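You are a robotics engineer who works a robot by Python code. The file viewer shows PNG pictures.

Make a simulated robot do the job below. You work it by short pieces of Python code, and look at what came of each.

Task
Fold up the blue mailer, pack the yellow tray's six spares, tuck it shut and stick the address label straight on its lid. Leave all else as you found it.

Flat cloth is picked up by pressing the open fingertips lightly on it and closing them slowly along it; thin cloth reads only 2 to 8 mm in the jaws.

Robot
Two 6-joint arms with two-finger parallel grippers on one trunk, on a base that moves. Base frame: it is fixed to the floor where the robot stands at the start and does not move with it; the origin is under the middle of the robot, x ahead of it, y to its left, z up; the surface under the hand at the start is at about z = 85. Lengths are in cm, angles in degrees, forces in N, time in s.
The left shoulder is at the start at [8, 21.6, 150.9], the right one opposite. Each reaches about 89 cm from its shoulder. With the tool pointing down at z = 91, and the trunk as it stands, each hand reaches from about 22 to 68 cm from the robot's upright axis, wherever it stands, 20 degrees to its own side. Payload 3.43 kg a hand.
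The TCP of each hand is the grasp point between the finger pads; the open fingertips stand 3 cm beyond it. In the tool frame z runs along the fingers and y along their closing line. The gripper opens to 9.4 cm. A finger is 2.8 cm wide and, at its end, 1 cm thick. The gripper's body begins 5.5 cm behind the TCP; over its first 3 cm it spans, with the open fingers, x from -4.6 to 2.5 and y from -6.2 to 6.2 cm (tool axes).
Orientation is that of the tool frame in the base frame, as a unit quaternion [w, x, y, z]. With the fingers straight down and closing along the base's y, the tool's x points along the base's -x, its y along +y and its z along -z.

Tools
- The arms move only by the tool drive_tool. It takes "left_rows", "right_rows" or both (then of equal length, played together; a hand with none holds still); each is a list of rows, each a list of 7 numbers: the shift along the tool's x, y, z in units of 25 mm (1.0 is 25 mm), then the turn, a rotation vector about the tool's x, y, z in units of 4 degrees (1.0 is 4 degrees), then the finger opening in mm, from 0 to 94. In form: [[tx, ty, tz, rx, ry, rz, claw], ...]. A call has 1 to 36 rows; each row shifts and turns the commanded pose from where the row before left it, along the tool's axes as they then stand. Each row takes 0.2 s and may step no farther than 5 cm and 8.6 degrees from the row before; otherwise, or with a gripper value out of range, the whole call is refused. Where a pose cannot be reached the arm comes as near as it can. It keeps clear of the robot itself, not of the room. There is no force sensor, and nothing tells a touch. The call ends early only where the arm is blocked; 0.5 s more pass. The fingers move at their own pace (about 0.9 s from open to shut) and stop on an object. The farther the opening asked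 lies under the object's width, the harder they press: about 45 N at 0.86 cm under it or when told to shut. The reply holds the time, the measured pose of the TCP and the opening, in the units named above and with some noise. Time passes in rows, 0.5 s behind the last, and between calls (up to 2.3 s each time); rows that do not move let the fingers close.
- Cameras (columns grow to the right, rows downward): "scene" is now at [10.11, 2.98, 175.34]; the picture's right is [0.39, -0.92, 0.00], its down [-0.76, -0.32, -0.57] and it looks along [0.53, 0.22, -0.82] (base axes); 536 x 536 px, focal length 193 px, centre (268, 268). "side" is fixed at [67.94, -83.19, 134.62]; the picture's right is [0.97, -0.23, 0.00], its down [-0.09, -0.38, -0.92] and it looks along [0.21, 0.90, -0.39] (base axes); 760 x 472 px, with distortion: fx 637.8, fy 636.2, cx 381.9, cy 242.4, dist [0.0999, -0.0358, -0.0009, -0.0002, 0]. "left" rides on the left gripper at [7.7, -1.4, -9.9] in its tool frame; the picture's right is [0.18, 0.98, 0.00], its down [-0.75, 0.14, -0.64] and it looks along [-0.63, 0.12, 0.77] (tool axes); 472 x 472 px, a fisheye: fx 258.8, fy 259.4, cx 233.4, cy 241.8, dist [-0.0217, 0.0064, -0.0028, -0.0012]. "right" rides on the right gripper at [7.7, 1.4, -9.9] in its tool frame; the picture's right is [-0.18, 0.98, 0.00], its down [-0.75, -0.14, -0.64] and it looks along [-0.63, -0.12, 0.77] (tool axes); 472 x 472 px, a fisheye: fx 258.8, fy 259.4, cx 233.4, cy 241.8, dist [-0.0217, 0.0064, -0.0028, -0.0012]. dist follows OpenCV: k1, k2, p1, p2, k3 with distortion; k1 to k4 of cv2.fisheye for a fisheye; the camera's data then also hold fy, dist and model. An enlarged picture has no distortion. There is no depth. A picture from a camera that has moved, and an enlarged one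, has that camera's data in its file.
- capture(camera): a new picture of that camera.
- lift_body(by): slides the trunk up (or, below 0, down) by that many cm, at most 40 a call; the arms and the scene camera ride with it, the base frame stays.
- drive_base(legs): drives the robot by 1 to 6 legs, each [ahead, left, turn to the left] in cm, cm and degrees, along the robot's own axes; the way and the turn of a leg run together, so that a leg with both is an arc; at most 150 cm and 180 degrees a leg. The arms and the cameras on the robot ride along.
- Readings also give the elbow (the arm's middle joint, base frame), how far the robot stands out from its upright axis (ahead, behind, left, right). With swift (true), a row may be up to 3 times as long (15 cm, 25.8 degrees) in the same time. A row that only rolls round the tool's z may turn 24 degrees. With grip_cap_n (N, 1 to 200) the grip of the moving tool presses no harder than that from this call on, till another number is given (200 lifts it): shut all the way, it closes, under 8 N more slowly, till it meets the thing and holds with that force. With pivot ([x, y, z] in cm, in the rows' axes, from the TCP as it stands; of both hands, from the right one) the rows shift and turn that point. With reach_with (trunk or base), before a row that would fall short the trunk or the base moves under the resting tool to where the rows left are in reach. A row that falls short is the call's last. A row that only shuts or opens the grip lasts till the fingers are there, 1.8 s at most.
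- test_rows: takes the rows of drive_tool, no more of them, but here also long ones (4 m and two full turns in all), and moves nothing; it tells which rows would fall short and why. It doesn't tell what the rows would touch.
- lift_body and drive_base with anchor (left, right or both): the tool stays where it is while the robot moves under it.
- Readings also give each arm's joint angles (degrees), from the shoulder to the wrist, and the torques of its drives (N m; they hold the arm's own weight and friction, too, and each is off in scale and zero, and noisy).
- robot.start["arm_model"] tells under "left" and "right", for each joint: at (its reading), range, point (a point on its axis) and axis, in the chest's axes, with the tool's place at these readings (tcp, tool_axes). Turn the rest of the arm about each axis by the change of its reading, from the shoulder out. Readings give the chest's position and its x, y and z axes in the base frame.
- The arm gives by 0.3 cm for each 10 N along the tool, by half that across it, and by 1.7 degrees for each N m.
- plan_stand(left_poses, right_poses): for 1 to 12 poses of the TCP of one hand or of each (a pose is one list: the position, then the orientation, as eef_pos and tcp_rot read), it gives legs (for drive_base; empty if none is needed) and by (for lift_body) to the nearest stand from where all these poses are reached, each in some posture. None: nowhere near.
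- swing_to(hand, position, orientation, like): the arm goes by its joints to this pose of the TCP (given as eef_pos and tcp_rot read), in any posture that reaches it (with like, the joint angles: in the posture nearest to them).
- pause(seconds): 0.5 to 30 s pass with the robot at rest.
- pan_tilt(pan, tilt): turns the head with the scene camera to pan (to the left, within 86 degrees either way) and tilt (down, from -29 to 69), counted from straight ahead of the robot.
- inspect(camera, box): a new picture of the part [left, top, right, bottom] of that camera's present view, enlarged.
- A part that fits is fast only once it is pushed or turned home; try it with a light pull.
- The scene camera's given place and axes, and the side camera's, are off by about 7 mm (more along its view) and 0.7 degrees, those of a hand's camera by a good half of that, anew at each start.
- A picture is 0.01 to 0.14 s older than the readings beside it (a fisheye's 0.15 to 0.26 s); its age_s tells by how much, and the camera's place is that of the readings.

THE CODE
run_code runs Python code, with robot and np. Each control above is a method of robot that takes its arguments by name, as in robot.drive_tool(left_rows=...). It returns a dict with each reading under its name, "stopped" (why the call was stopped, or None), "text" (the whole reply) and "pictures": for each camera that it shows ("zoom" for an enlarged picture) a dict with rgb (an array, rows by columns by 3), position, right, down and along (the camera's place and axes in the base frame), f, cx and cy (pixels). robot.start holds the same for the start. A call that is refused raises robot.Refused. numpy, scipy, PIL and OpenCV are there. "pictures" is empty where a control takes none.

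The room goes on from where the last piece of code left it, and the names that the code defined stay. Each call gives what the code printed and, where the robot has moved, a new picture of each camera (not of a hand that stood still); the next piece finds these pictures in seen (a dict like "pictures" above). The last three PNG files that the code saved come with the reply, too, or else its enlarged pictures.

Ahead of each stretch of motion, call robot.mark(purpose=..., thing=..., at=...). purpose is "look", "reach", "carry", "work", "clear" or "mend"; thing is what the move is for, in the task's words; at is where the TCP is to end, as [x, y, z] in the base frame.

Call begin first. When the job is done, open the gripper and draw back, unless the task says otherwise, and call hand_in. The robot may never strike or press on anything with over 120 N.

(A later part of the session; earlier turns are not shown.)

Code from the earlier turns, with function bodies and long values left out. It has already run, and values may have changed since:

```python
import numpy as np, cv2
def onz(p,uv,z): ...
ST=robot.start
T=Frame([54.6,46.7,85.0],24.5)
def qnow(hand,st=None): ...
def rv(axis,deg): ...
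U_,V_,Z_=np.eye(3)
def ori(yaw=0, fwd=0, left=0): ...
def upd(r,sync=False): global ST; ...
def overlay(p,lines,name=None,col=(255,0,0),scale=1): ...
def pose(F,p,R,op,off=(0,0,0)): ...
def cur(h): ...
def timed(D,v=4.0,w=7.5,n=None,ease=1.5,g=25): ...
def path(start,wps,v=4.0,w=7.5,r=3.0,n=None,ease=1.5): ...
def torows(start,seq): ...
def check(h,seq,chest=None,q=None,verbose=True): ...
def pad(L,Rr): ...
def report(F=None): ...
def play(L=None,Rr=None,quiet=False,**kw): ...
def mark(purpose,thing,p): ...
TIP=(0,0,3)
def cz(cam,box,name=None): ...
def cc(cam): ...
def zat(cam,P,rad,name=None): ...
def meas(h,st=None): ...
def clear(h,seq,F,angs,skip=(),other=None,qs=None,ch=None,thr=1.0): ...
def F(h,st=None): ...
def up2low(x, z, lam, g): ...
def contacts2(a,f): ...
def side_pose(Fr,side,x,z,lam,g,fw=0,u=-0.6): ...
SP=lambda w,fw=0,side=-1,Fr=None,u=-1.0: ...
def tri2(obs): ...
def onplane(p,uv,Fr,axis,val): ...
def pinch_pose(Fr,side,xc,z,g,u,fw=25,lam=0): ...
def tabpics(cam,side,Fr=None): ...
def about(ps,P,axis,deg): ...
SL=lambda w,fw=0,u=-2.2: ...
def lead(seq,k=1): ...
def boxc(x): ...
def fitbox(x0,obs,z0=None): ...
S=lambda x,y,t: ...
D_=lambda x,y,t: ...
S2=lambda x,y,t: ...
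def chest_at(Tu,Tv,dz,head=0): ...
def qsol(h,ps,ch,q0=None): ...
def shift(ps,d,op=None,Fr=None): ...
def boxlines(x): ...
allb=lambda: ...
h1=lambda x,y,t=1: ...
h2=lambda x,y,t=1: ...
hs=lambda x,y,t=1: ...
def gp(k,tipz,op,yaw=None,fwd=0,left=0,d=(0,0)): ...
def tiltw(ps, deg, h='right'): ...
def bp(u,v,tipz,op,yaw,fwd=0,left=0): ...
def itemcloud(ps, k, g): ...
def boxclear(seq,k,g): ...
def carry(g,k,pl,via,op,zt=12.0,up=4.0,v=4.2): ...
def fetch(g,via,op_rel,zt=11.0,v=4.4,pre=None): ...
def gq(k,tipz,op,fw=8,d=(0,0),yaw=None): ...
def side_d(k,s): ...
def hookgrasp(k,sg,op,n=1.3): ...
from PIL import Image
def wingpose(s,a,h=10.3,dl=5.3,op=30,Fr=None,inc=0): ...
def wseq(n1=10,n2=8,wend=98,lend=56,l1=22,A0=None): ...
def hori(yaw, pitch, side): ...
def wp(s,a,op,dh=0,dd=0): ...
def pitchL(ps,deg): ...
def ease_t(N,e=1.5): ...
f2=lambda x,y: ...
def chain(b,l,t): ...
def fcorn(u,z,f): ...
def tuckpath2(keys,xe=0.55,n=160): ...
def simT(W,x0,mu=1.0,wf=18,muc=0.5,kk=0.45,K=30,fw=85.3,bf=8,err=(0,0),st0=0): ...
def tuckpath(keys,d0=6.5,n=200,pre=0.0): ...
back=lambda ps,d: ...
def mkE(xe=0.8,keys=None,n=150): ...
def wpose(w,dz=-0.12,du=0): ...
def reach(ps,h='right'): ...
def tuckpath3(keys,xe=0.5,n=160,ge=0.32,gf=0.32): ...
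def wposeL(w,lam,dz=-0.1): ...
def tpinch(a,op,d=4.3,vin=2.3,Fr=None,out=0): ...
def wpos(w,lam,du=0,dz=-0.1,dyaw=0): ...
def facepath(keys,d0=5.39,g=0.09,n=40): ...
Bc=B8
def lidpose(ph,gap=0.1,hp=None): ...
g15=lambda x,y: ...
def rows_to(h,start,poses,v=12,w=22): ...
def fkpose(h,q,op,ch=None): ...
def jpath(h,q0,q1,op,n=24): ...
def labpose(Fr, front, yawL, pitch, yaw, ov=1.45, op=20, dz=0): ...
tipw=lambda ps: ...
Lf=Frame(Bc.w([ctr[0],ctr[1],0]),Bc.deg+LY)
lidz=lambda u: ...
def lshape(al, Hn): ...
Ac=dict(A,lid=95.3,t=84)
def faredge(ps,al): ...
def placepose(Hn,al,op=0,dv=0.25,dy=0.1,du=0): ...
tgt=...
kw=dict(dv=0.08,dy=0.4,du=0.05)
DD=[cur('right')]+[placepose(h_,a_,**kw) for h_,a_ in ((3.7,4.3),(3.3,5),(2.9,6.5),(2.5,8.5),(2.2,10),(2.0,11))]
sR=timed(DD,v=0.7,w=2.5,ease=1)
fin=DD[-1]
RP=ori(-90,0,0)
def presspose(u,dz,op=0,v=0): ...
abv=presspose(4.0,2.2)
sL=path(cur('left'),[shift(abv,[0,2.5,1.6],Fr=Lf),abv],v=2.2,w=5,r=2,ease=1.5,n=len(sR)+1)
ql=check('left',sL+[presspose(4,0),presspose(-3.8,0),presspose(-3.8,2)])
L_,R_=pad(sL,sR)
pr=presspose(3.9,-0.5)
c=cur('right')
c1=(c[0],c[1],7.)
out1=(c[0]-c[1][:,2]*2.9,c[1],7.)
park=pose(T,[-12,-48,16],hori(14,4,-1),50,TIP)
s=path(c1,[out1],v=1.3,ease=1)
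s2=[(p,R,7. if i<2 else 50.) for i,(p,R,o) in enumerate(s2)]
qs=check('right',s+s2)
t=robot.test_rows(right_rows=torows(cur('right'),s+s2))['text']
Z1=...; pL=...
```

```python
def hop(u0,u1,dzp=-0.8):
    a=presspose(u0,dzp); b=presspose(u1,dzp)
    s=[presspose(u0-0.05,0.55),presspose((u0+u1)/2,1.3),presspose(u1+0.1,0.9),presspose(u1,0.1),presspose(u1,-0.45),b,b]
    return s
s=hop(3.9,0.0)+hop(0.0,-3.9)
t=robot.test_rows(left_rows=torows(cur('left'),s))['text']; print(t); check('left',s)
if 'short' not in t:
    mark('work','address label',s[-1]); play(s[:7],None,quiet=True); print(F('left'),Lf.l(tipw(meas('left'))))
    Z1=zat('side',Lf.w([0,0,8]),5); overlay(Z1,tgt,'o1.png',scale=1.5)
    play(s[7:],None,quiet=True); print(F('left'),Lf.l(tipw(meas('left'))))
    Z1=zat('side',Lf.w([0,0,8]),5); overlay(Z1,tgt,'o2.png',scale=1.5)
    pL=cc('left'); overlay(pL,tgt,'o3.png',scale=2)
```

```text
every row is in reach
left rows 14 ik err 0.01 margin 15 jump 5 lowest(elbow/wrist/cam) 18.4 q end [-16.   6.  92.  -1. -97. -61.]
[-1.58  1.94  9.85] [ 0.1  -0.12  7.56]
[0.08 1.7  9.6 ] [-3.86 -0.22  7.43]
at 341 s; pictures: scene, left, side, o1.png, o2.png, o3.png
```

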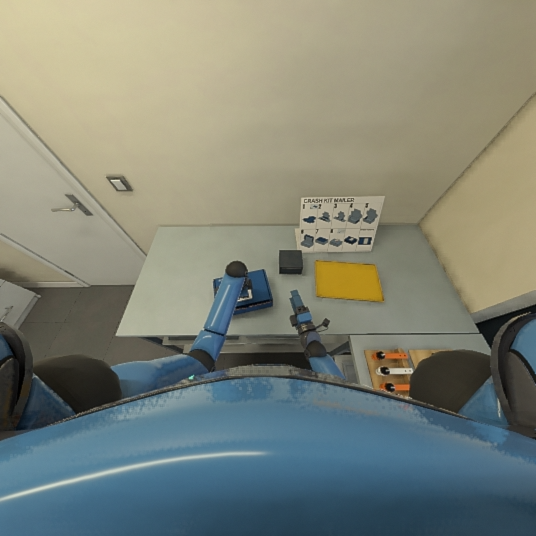

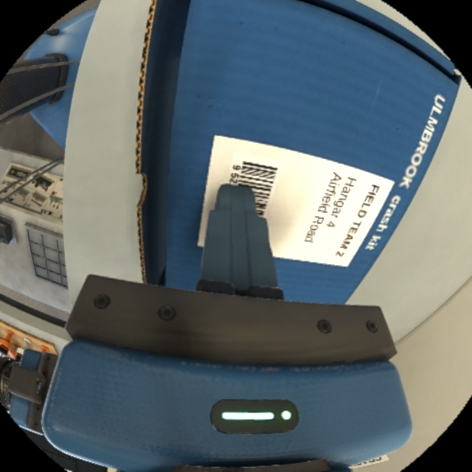

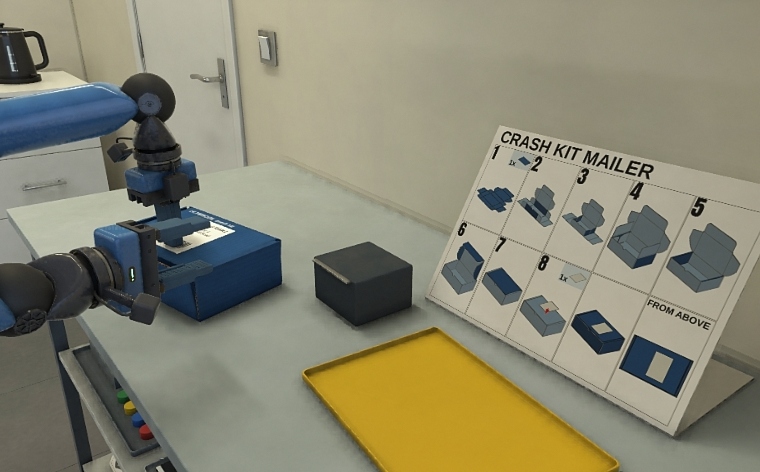

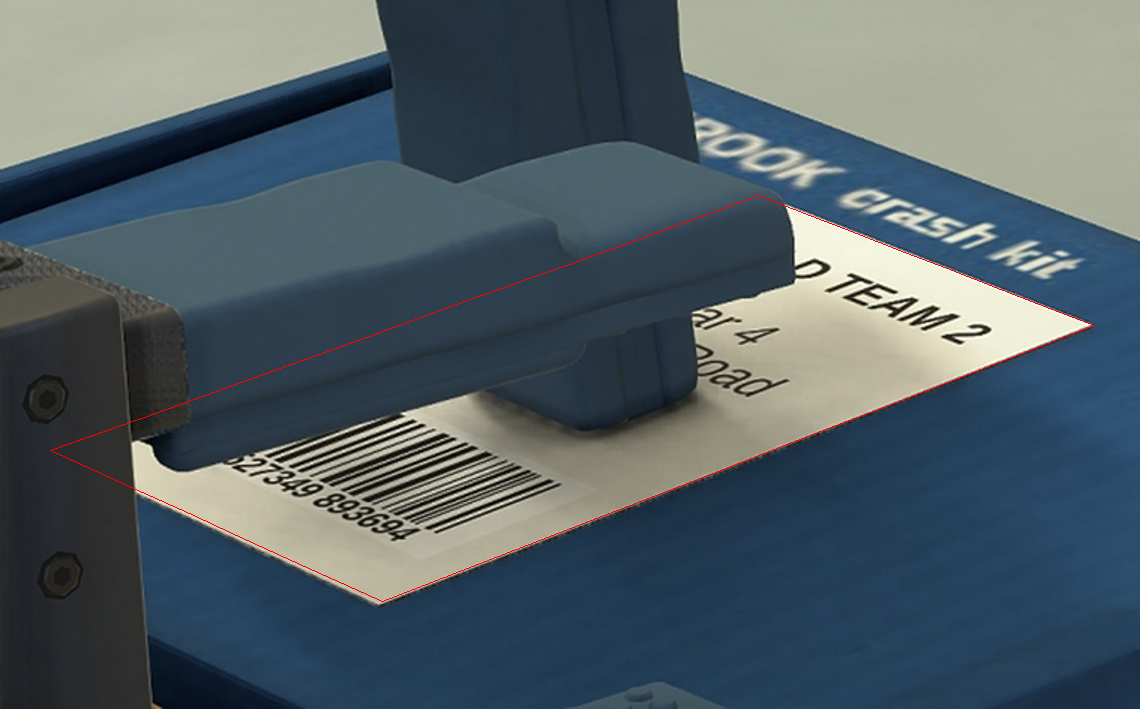

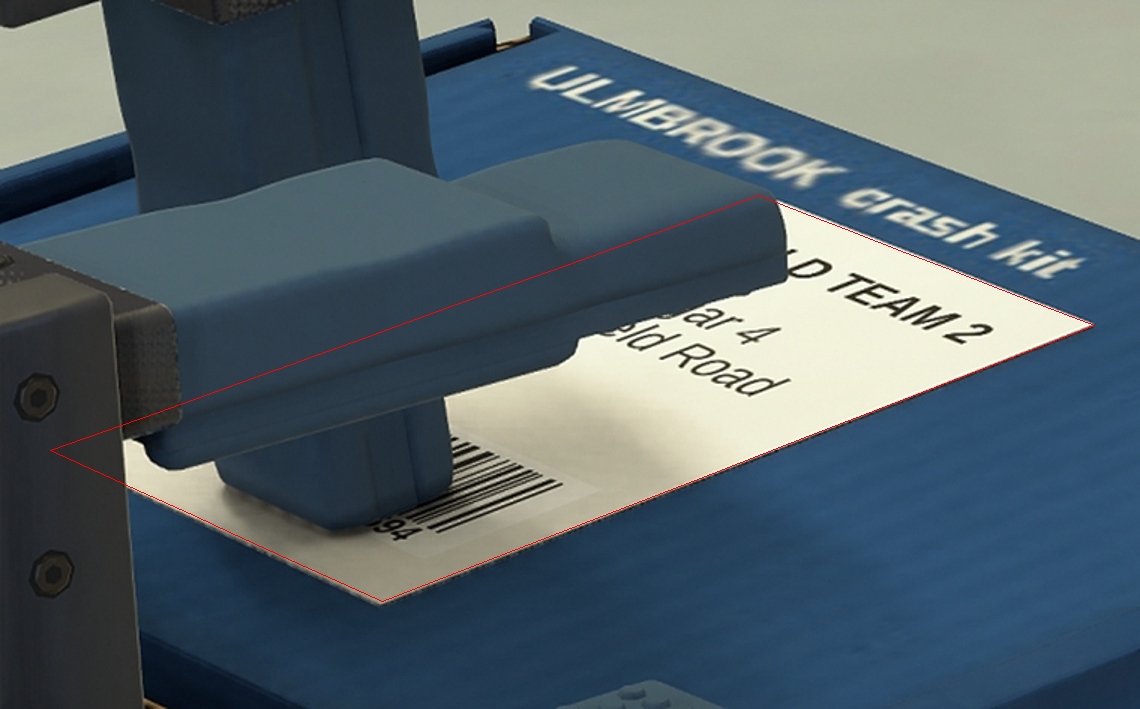

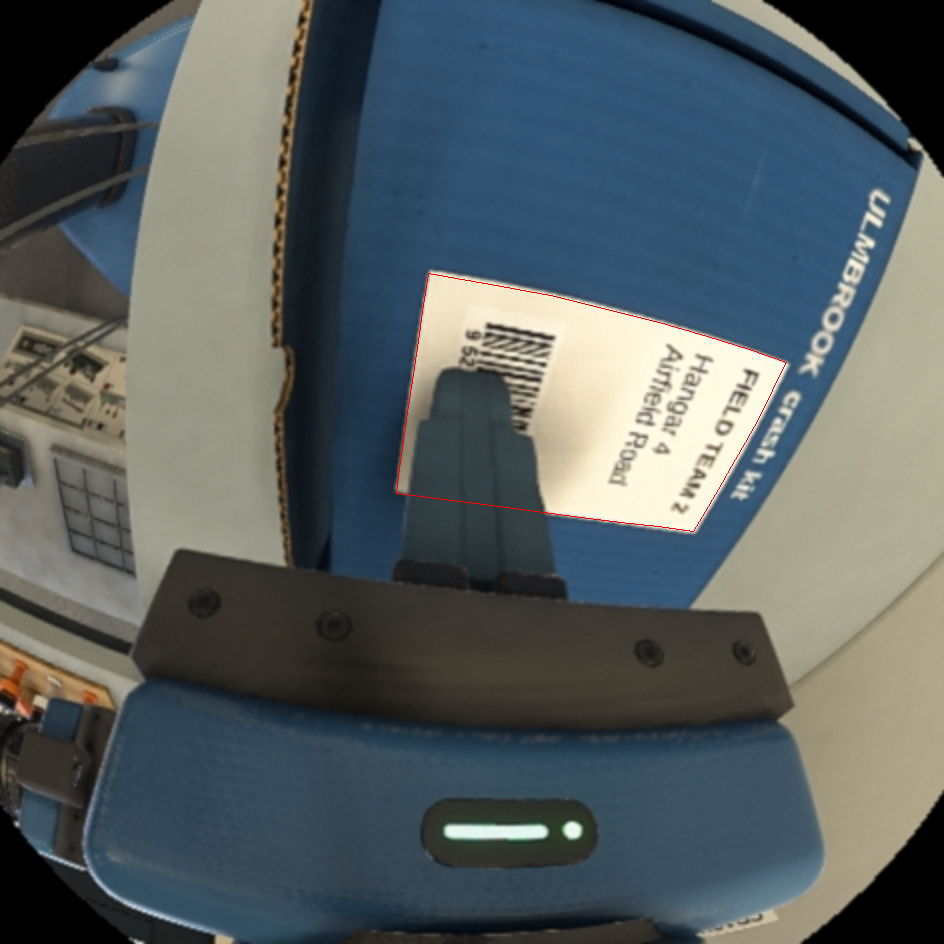

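```python
c=cur('left'); parkL=pose(T,[-15,-2,17],ori(-70,22,-12),50,TIP)
s=path(c,[shift(c,[0,0,4.0]),parkL],v=3.6,w=6,r=2.5,ease=1.5); s=[(p,R,0. if i<2 else 50.) for i,(p,R,o) in enumerate(s)]
qs=check('left',s); clear('left',s[1:],Bc,Ac,qs=qs[1:],thr=1.5)
t=robot.test_rows(left_rows=torows(cur('left'),s))['text']; print(t)
if 'short' not in t:
    mark('clear','address label',parkL); play(s,None,quiet=True); report(T)
    Zs=zat('scene',Lf.w([0,0,6]),17); Image.fromarray(Zs['rgb']).resize((1072,1072),Image.BICUBIC).save('e1.png')
    Z1=cz('side',[85,200,295,330]); Image.fromarray(Z1['rgb']).resize((1140,709),Image.BICUBIC).save('e2.png')
    Zr=zat('right',Lf.w([0,-2,6]),12); Image.fromarray(Zr['rgb']).resize((944,944),Image.BICUBIC).save('e3.png')
```

```text
left rows 10 ik err 0.00 margin 12 jump 8 lowest(elbow/wrist/cam) 19.6 q end [  37.   -7.  120.   23. -101.  -98.]
left clearance {'bench': (11.0, 0)}
every row is in reach
left at [-16.12  -1.26  19.52] meas-cmd [ 0.    0.16 -0.2 ] rot err 0.3 open 4.95 tq [0.07, 5.02, 0.08, 5.66, 0.62, 0.32, -0.06]
right at [-14.76 -48.66  16.19] meas-cmd [ 0.15  0.06 -0.02] rot err 0.4 open 5.07 tq [1.45, 0.57, -0.8, 6.48, -0.08, 0.82, 0.12]
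t 343.4 chest z 150.61
at 343 s; pictures: scene, left, side, e1.png, e2.png, e3.png
```

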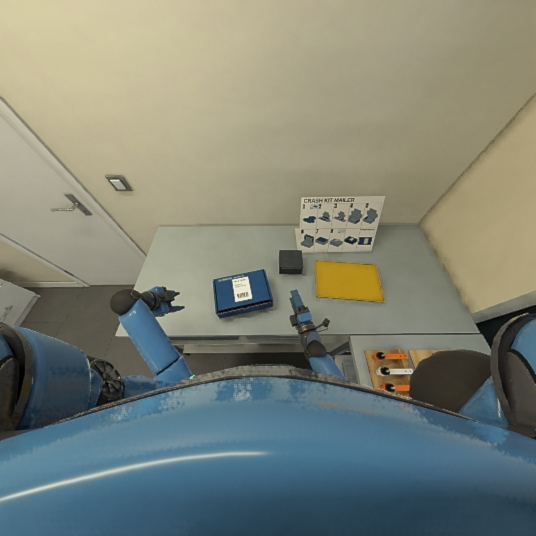

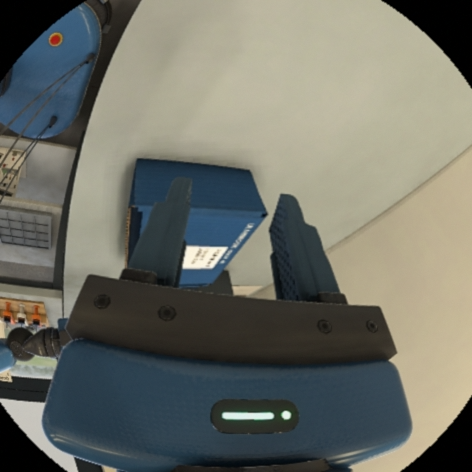

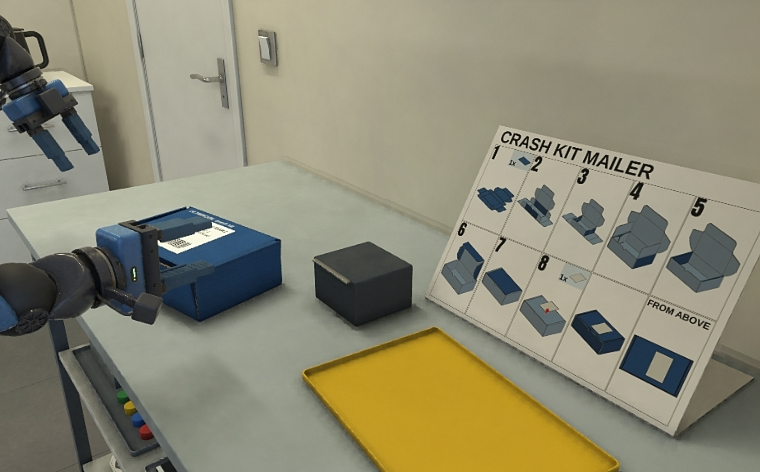

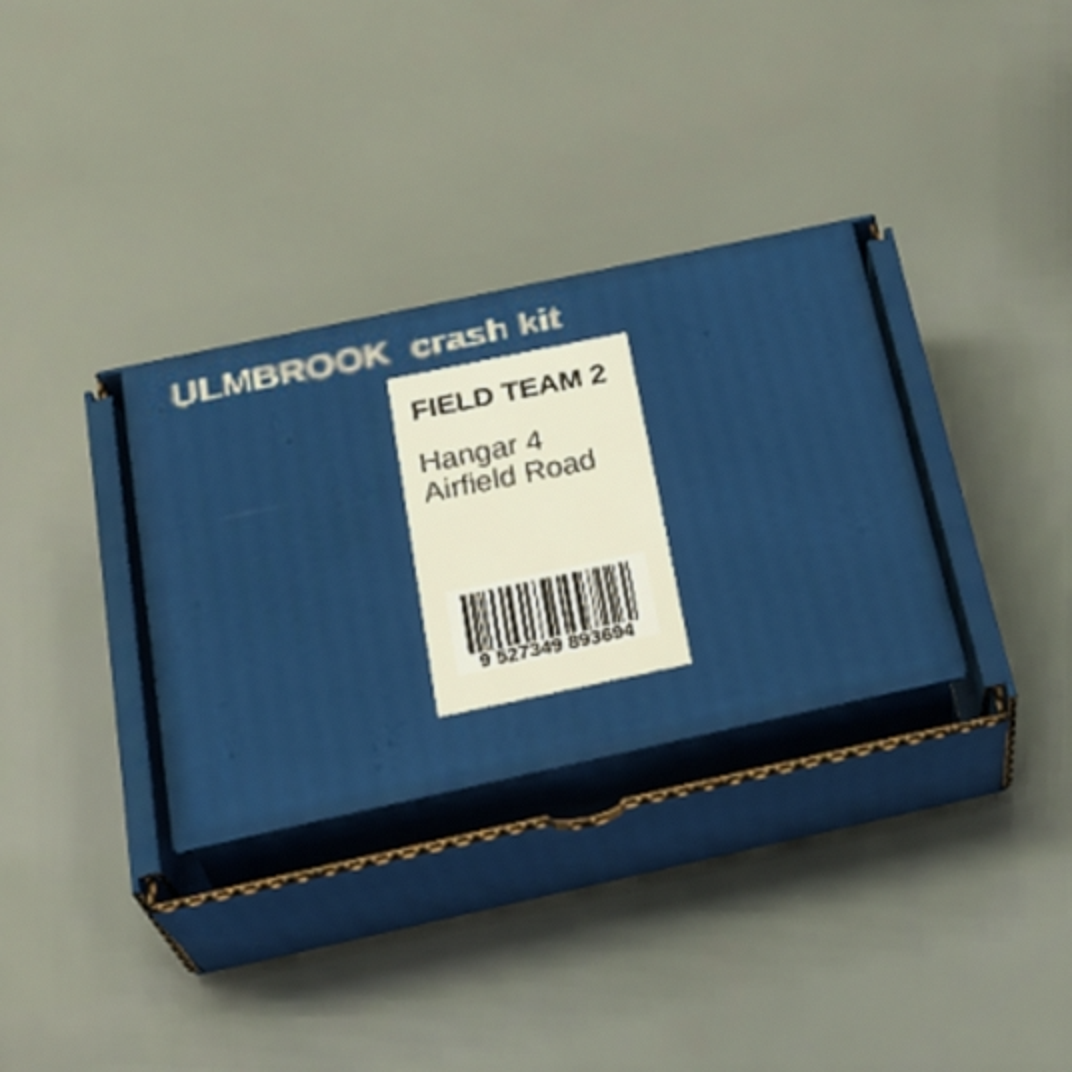

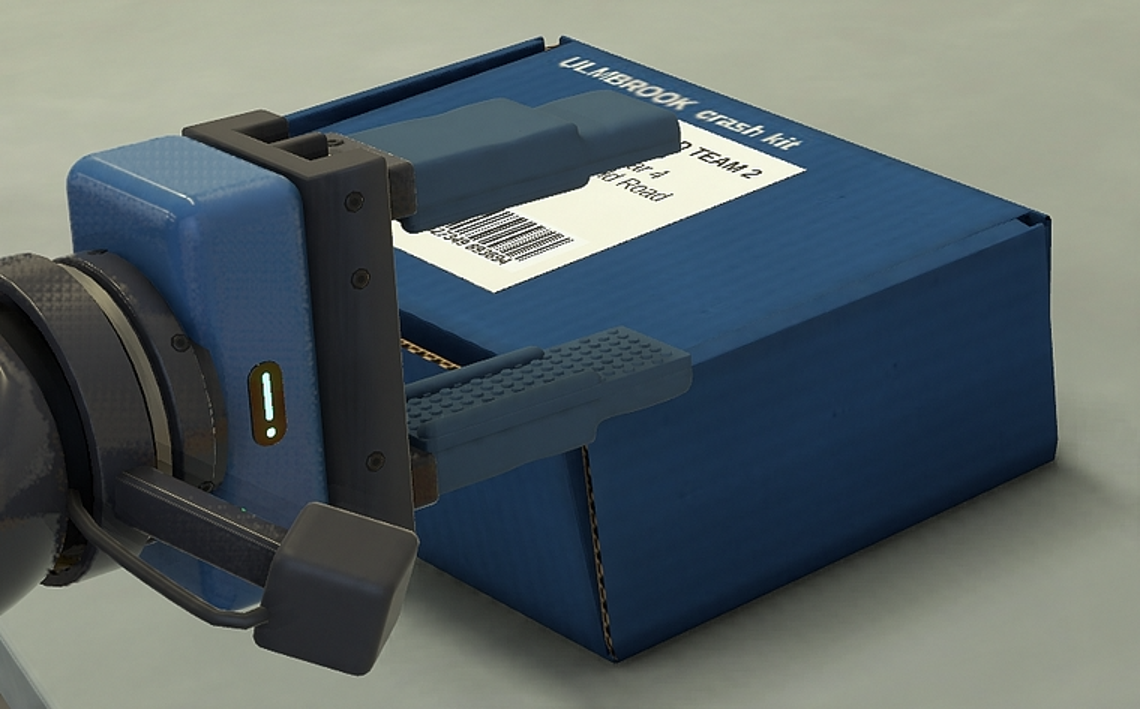

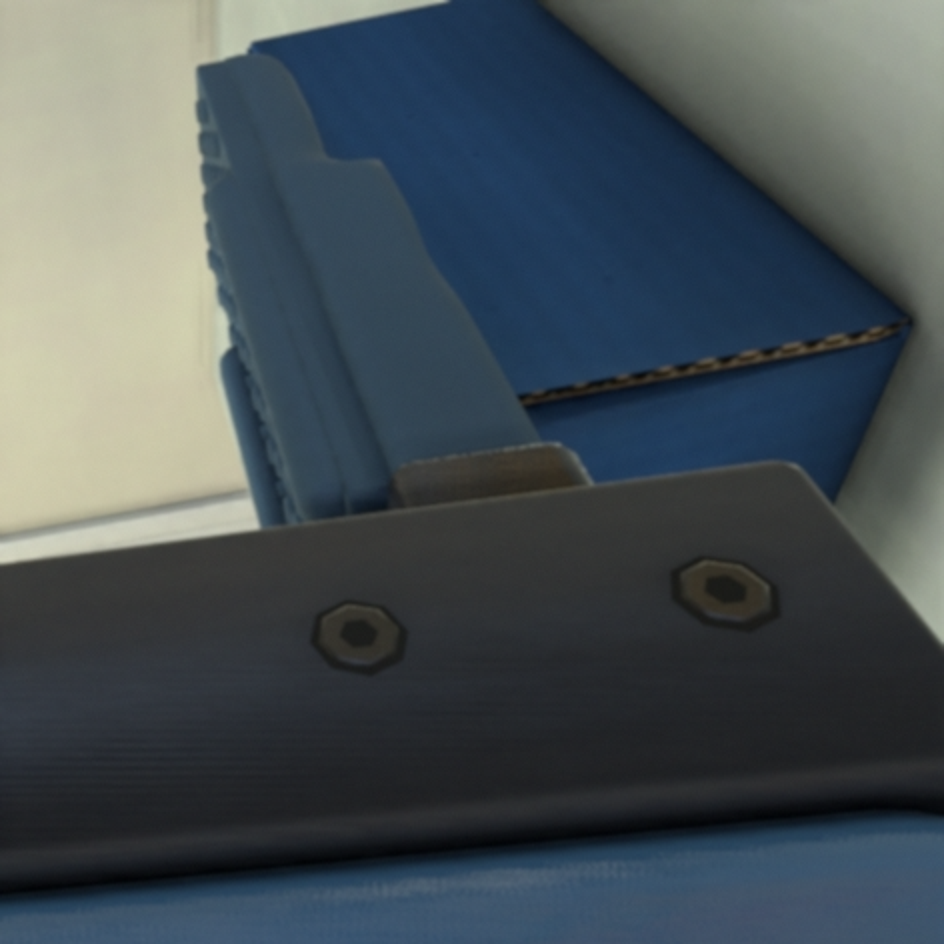

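```python
cs4=[Lf.l(onz(Zs,f2(*uv),Lf.o[2]+z)) for uv,z in (((626,333),7.75),((386,380),7.75),((692,663),7.5),((438,717),7.5))]
ld=[Lf.l(onz(Zs,f2(*uv),Lf.o[2]+z)) for uv,z in (((852,220),7.8),((121,370),7.8),((966,678),7.45),((176,853),7.45))]
ang=lambda c:np.mean([np.degrees(np.arctan2(-(c[1]-c[0])[0],(c[1]-c[0])[1])),np.degrees(np.arctan2(-(c[3]-c[2])[0],(c[3]-c[2])[1])),np.degrees(np.arctan2(*((c[0]+c[1]-c[2]-c[3])[[1,0]])))])
print('label-lid angle %.2f'%(ang(cs4)-ang(ld)),'centre offset',(np.mean(cs4,0)-np.mean(ld,0)).round(2))
Za=cz('side',[150,205,295,295]); upd(robot.pause(seconds=6)); Zb=cz('side',[150,205,295,295])
import cv2
ga,gb=[cv2.cvtColor(z['rgb'],cv2.COLOR_RGB2GRAY).astype(np.float32) for z in (Za,Zb)]
print('shift px',cv2.phaseCorrelate(ga[90:260,200:520],gb[90:260,200:520]))
Zs2=zat('scene',Lf.w([0,0,6]),17)
Image.fromarray(np.hstack([Zs['rgb'],Zs2['rgb']])).save('e1.png'); Image.fromarray(np.vstack([Za['rgb'],Zb['rgb']])).save('e2.png')
zat('scene',T.w([0,-60,3]),45,'e3.png')
```

```text
label-lid angle -0.45 centre offset [ 0.01 -0.08  0.  ]
shift px ((-0.00012536127698581367, 0.014326890600642628), 1.015874176422755)
at 349 s; pictures: scene, side, e1.png, e2.png, e3.png
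```

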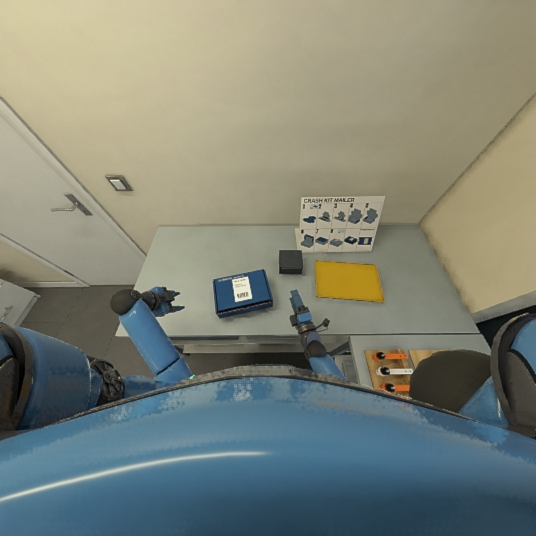

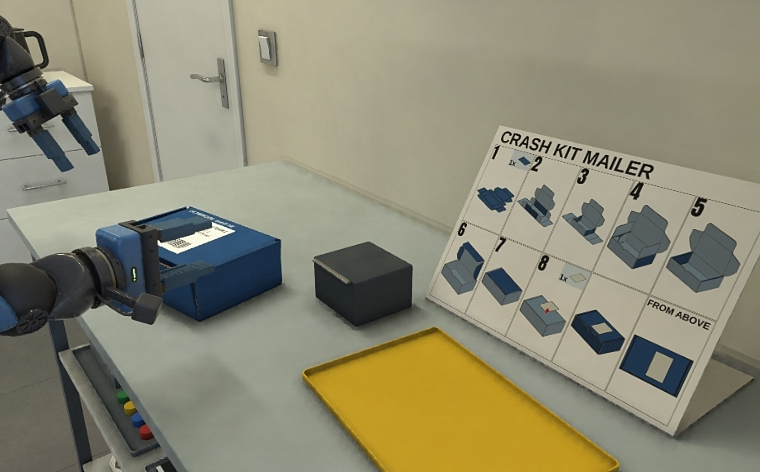

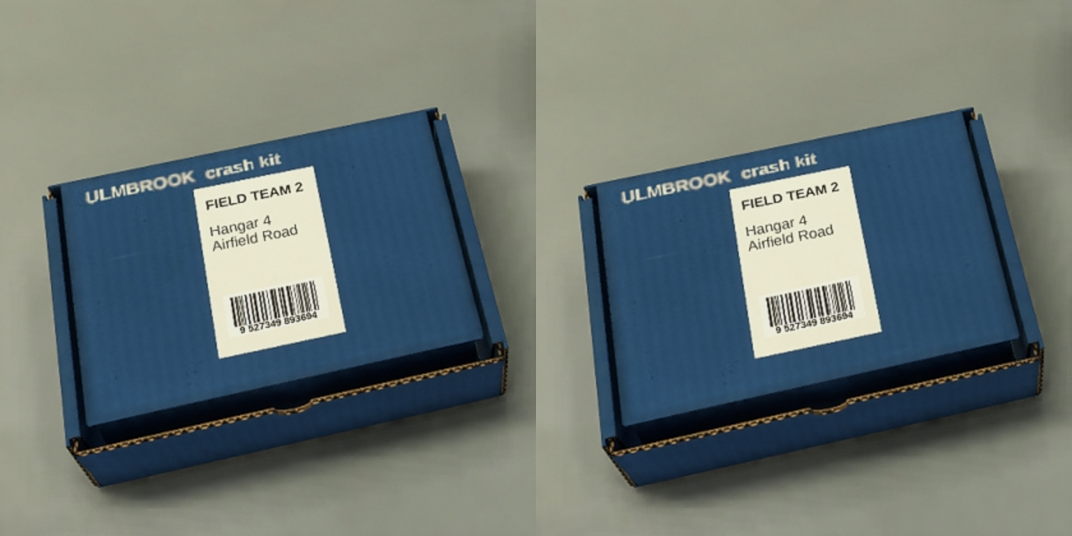

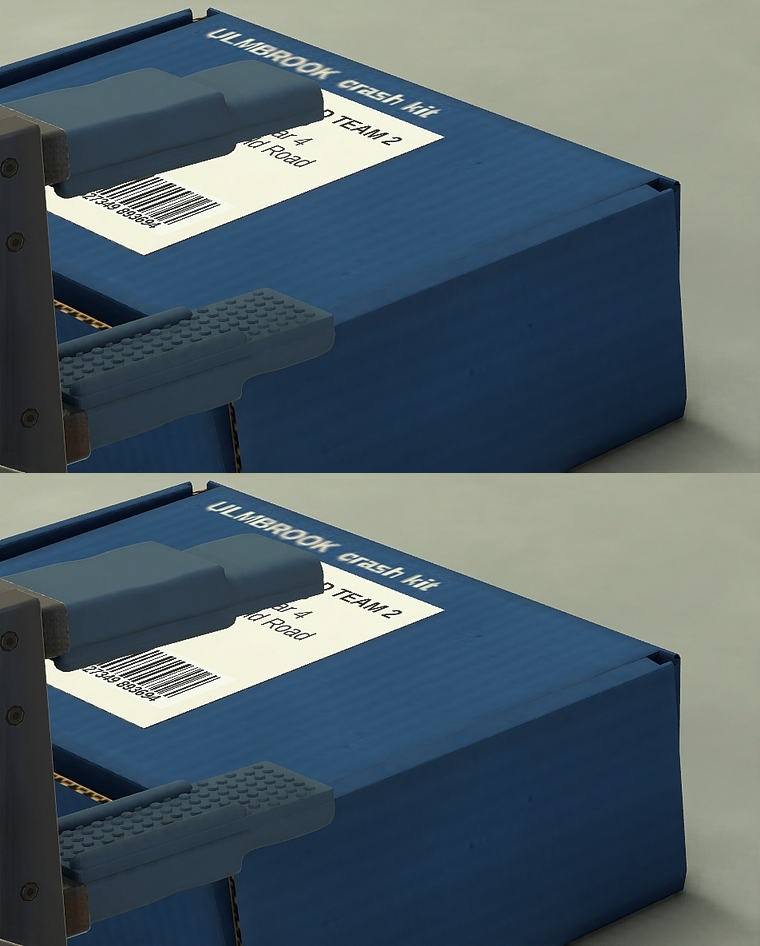

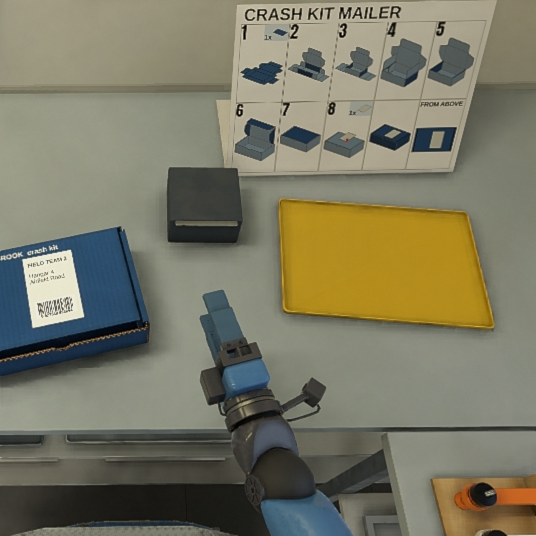

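Request:
hand_in()

```text
Handed in.
```

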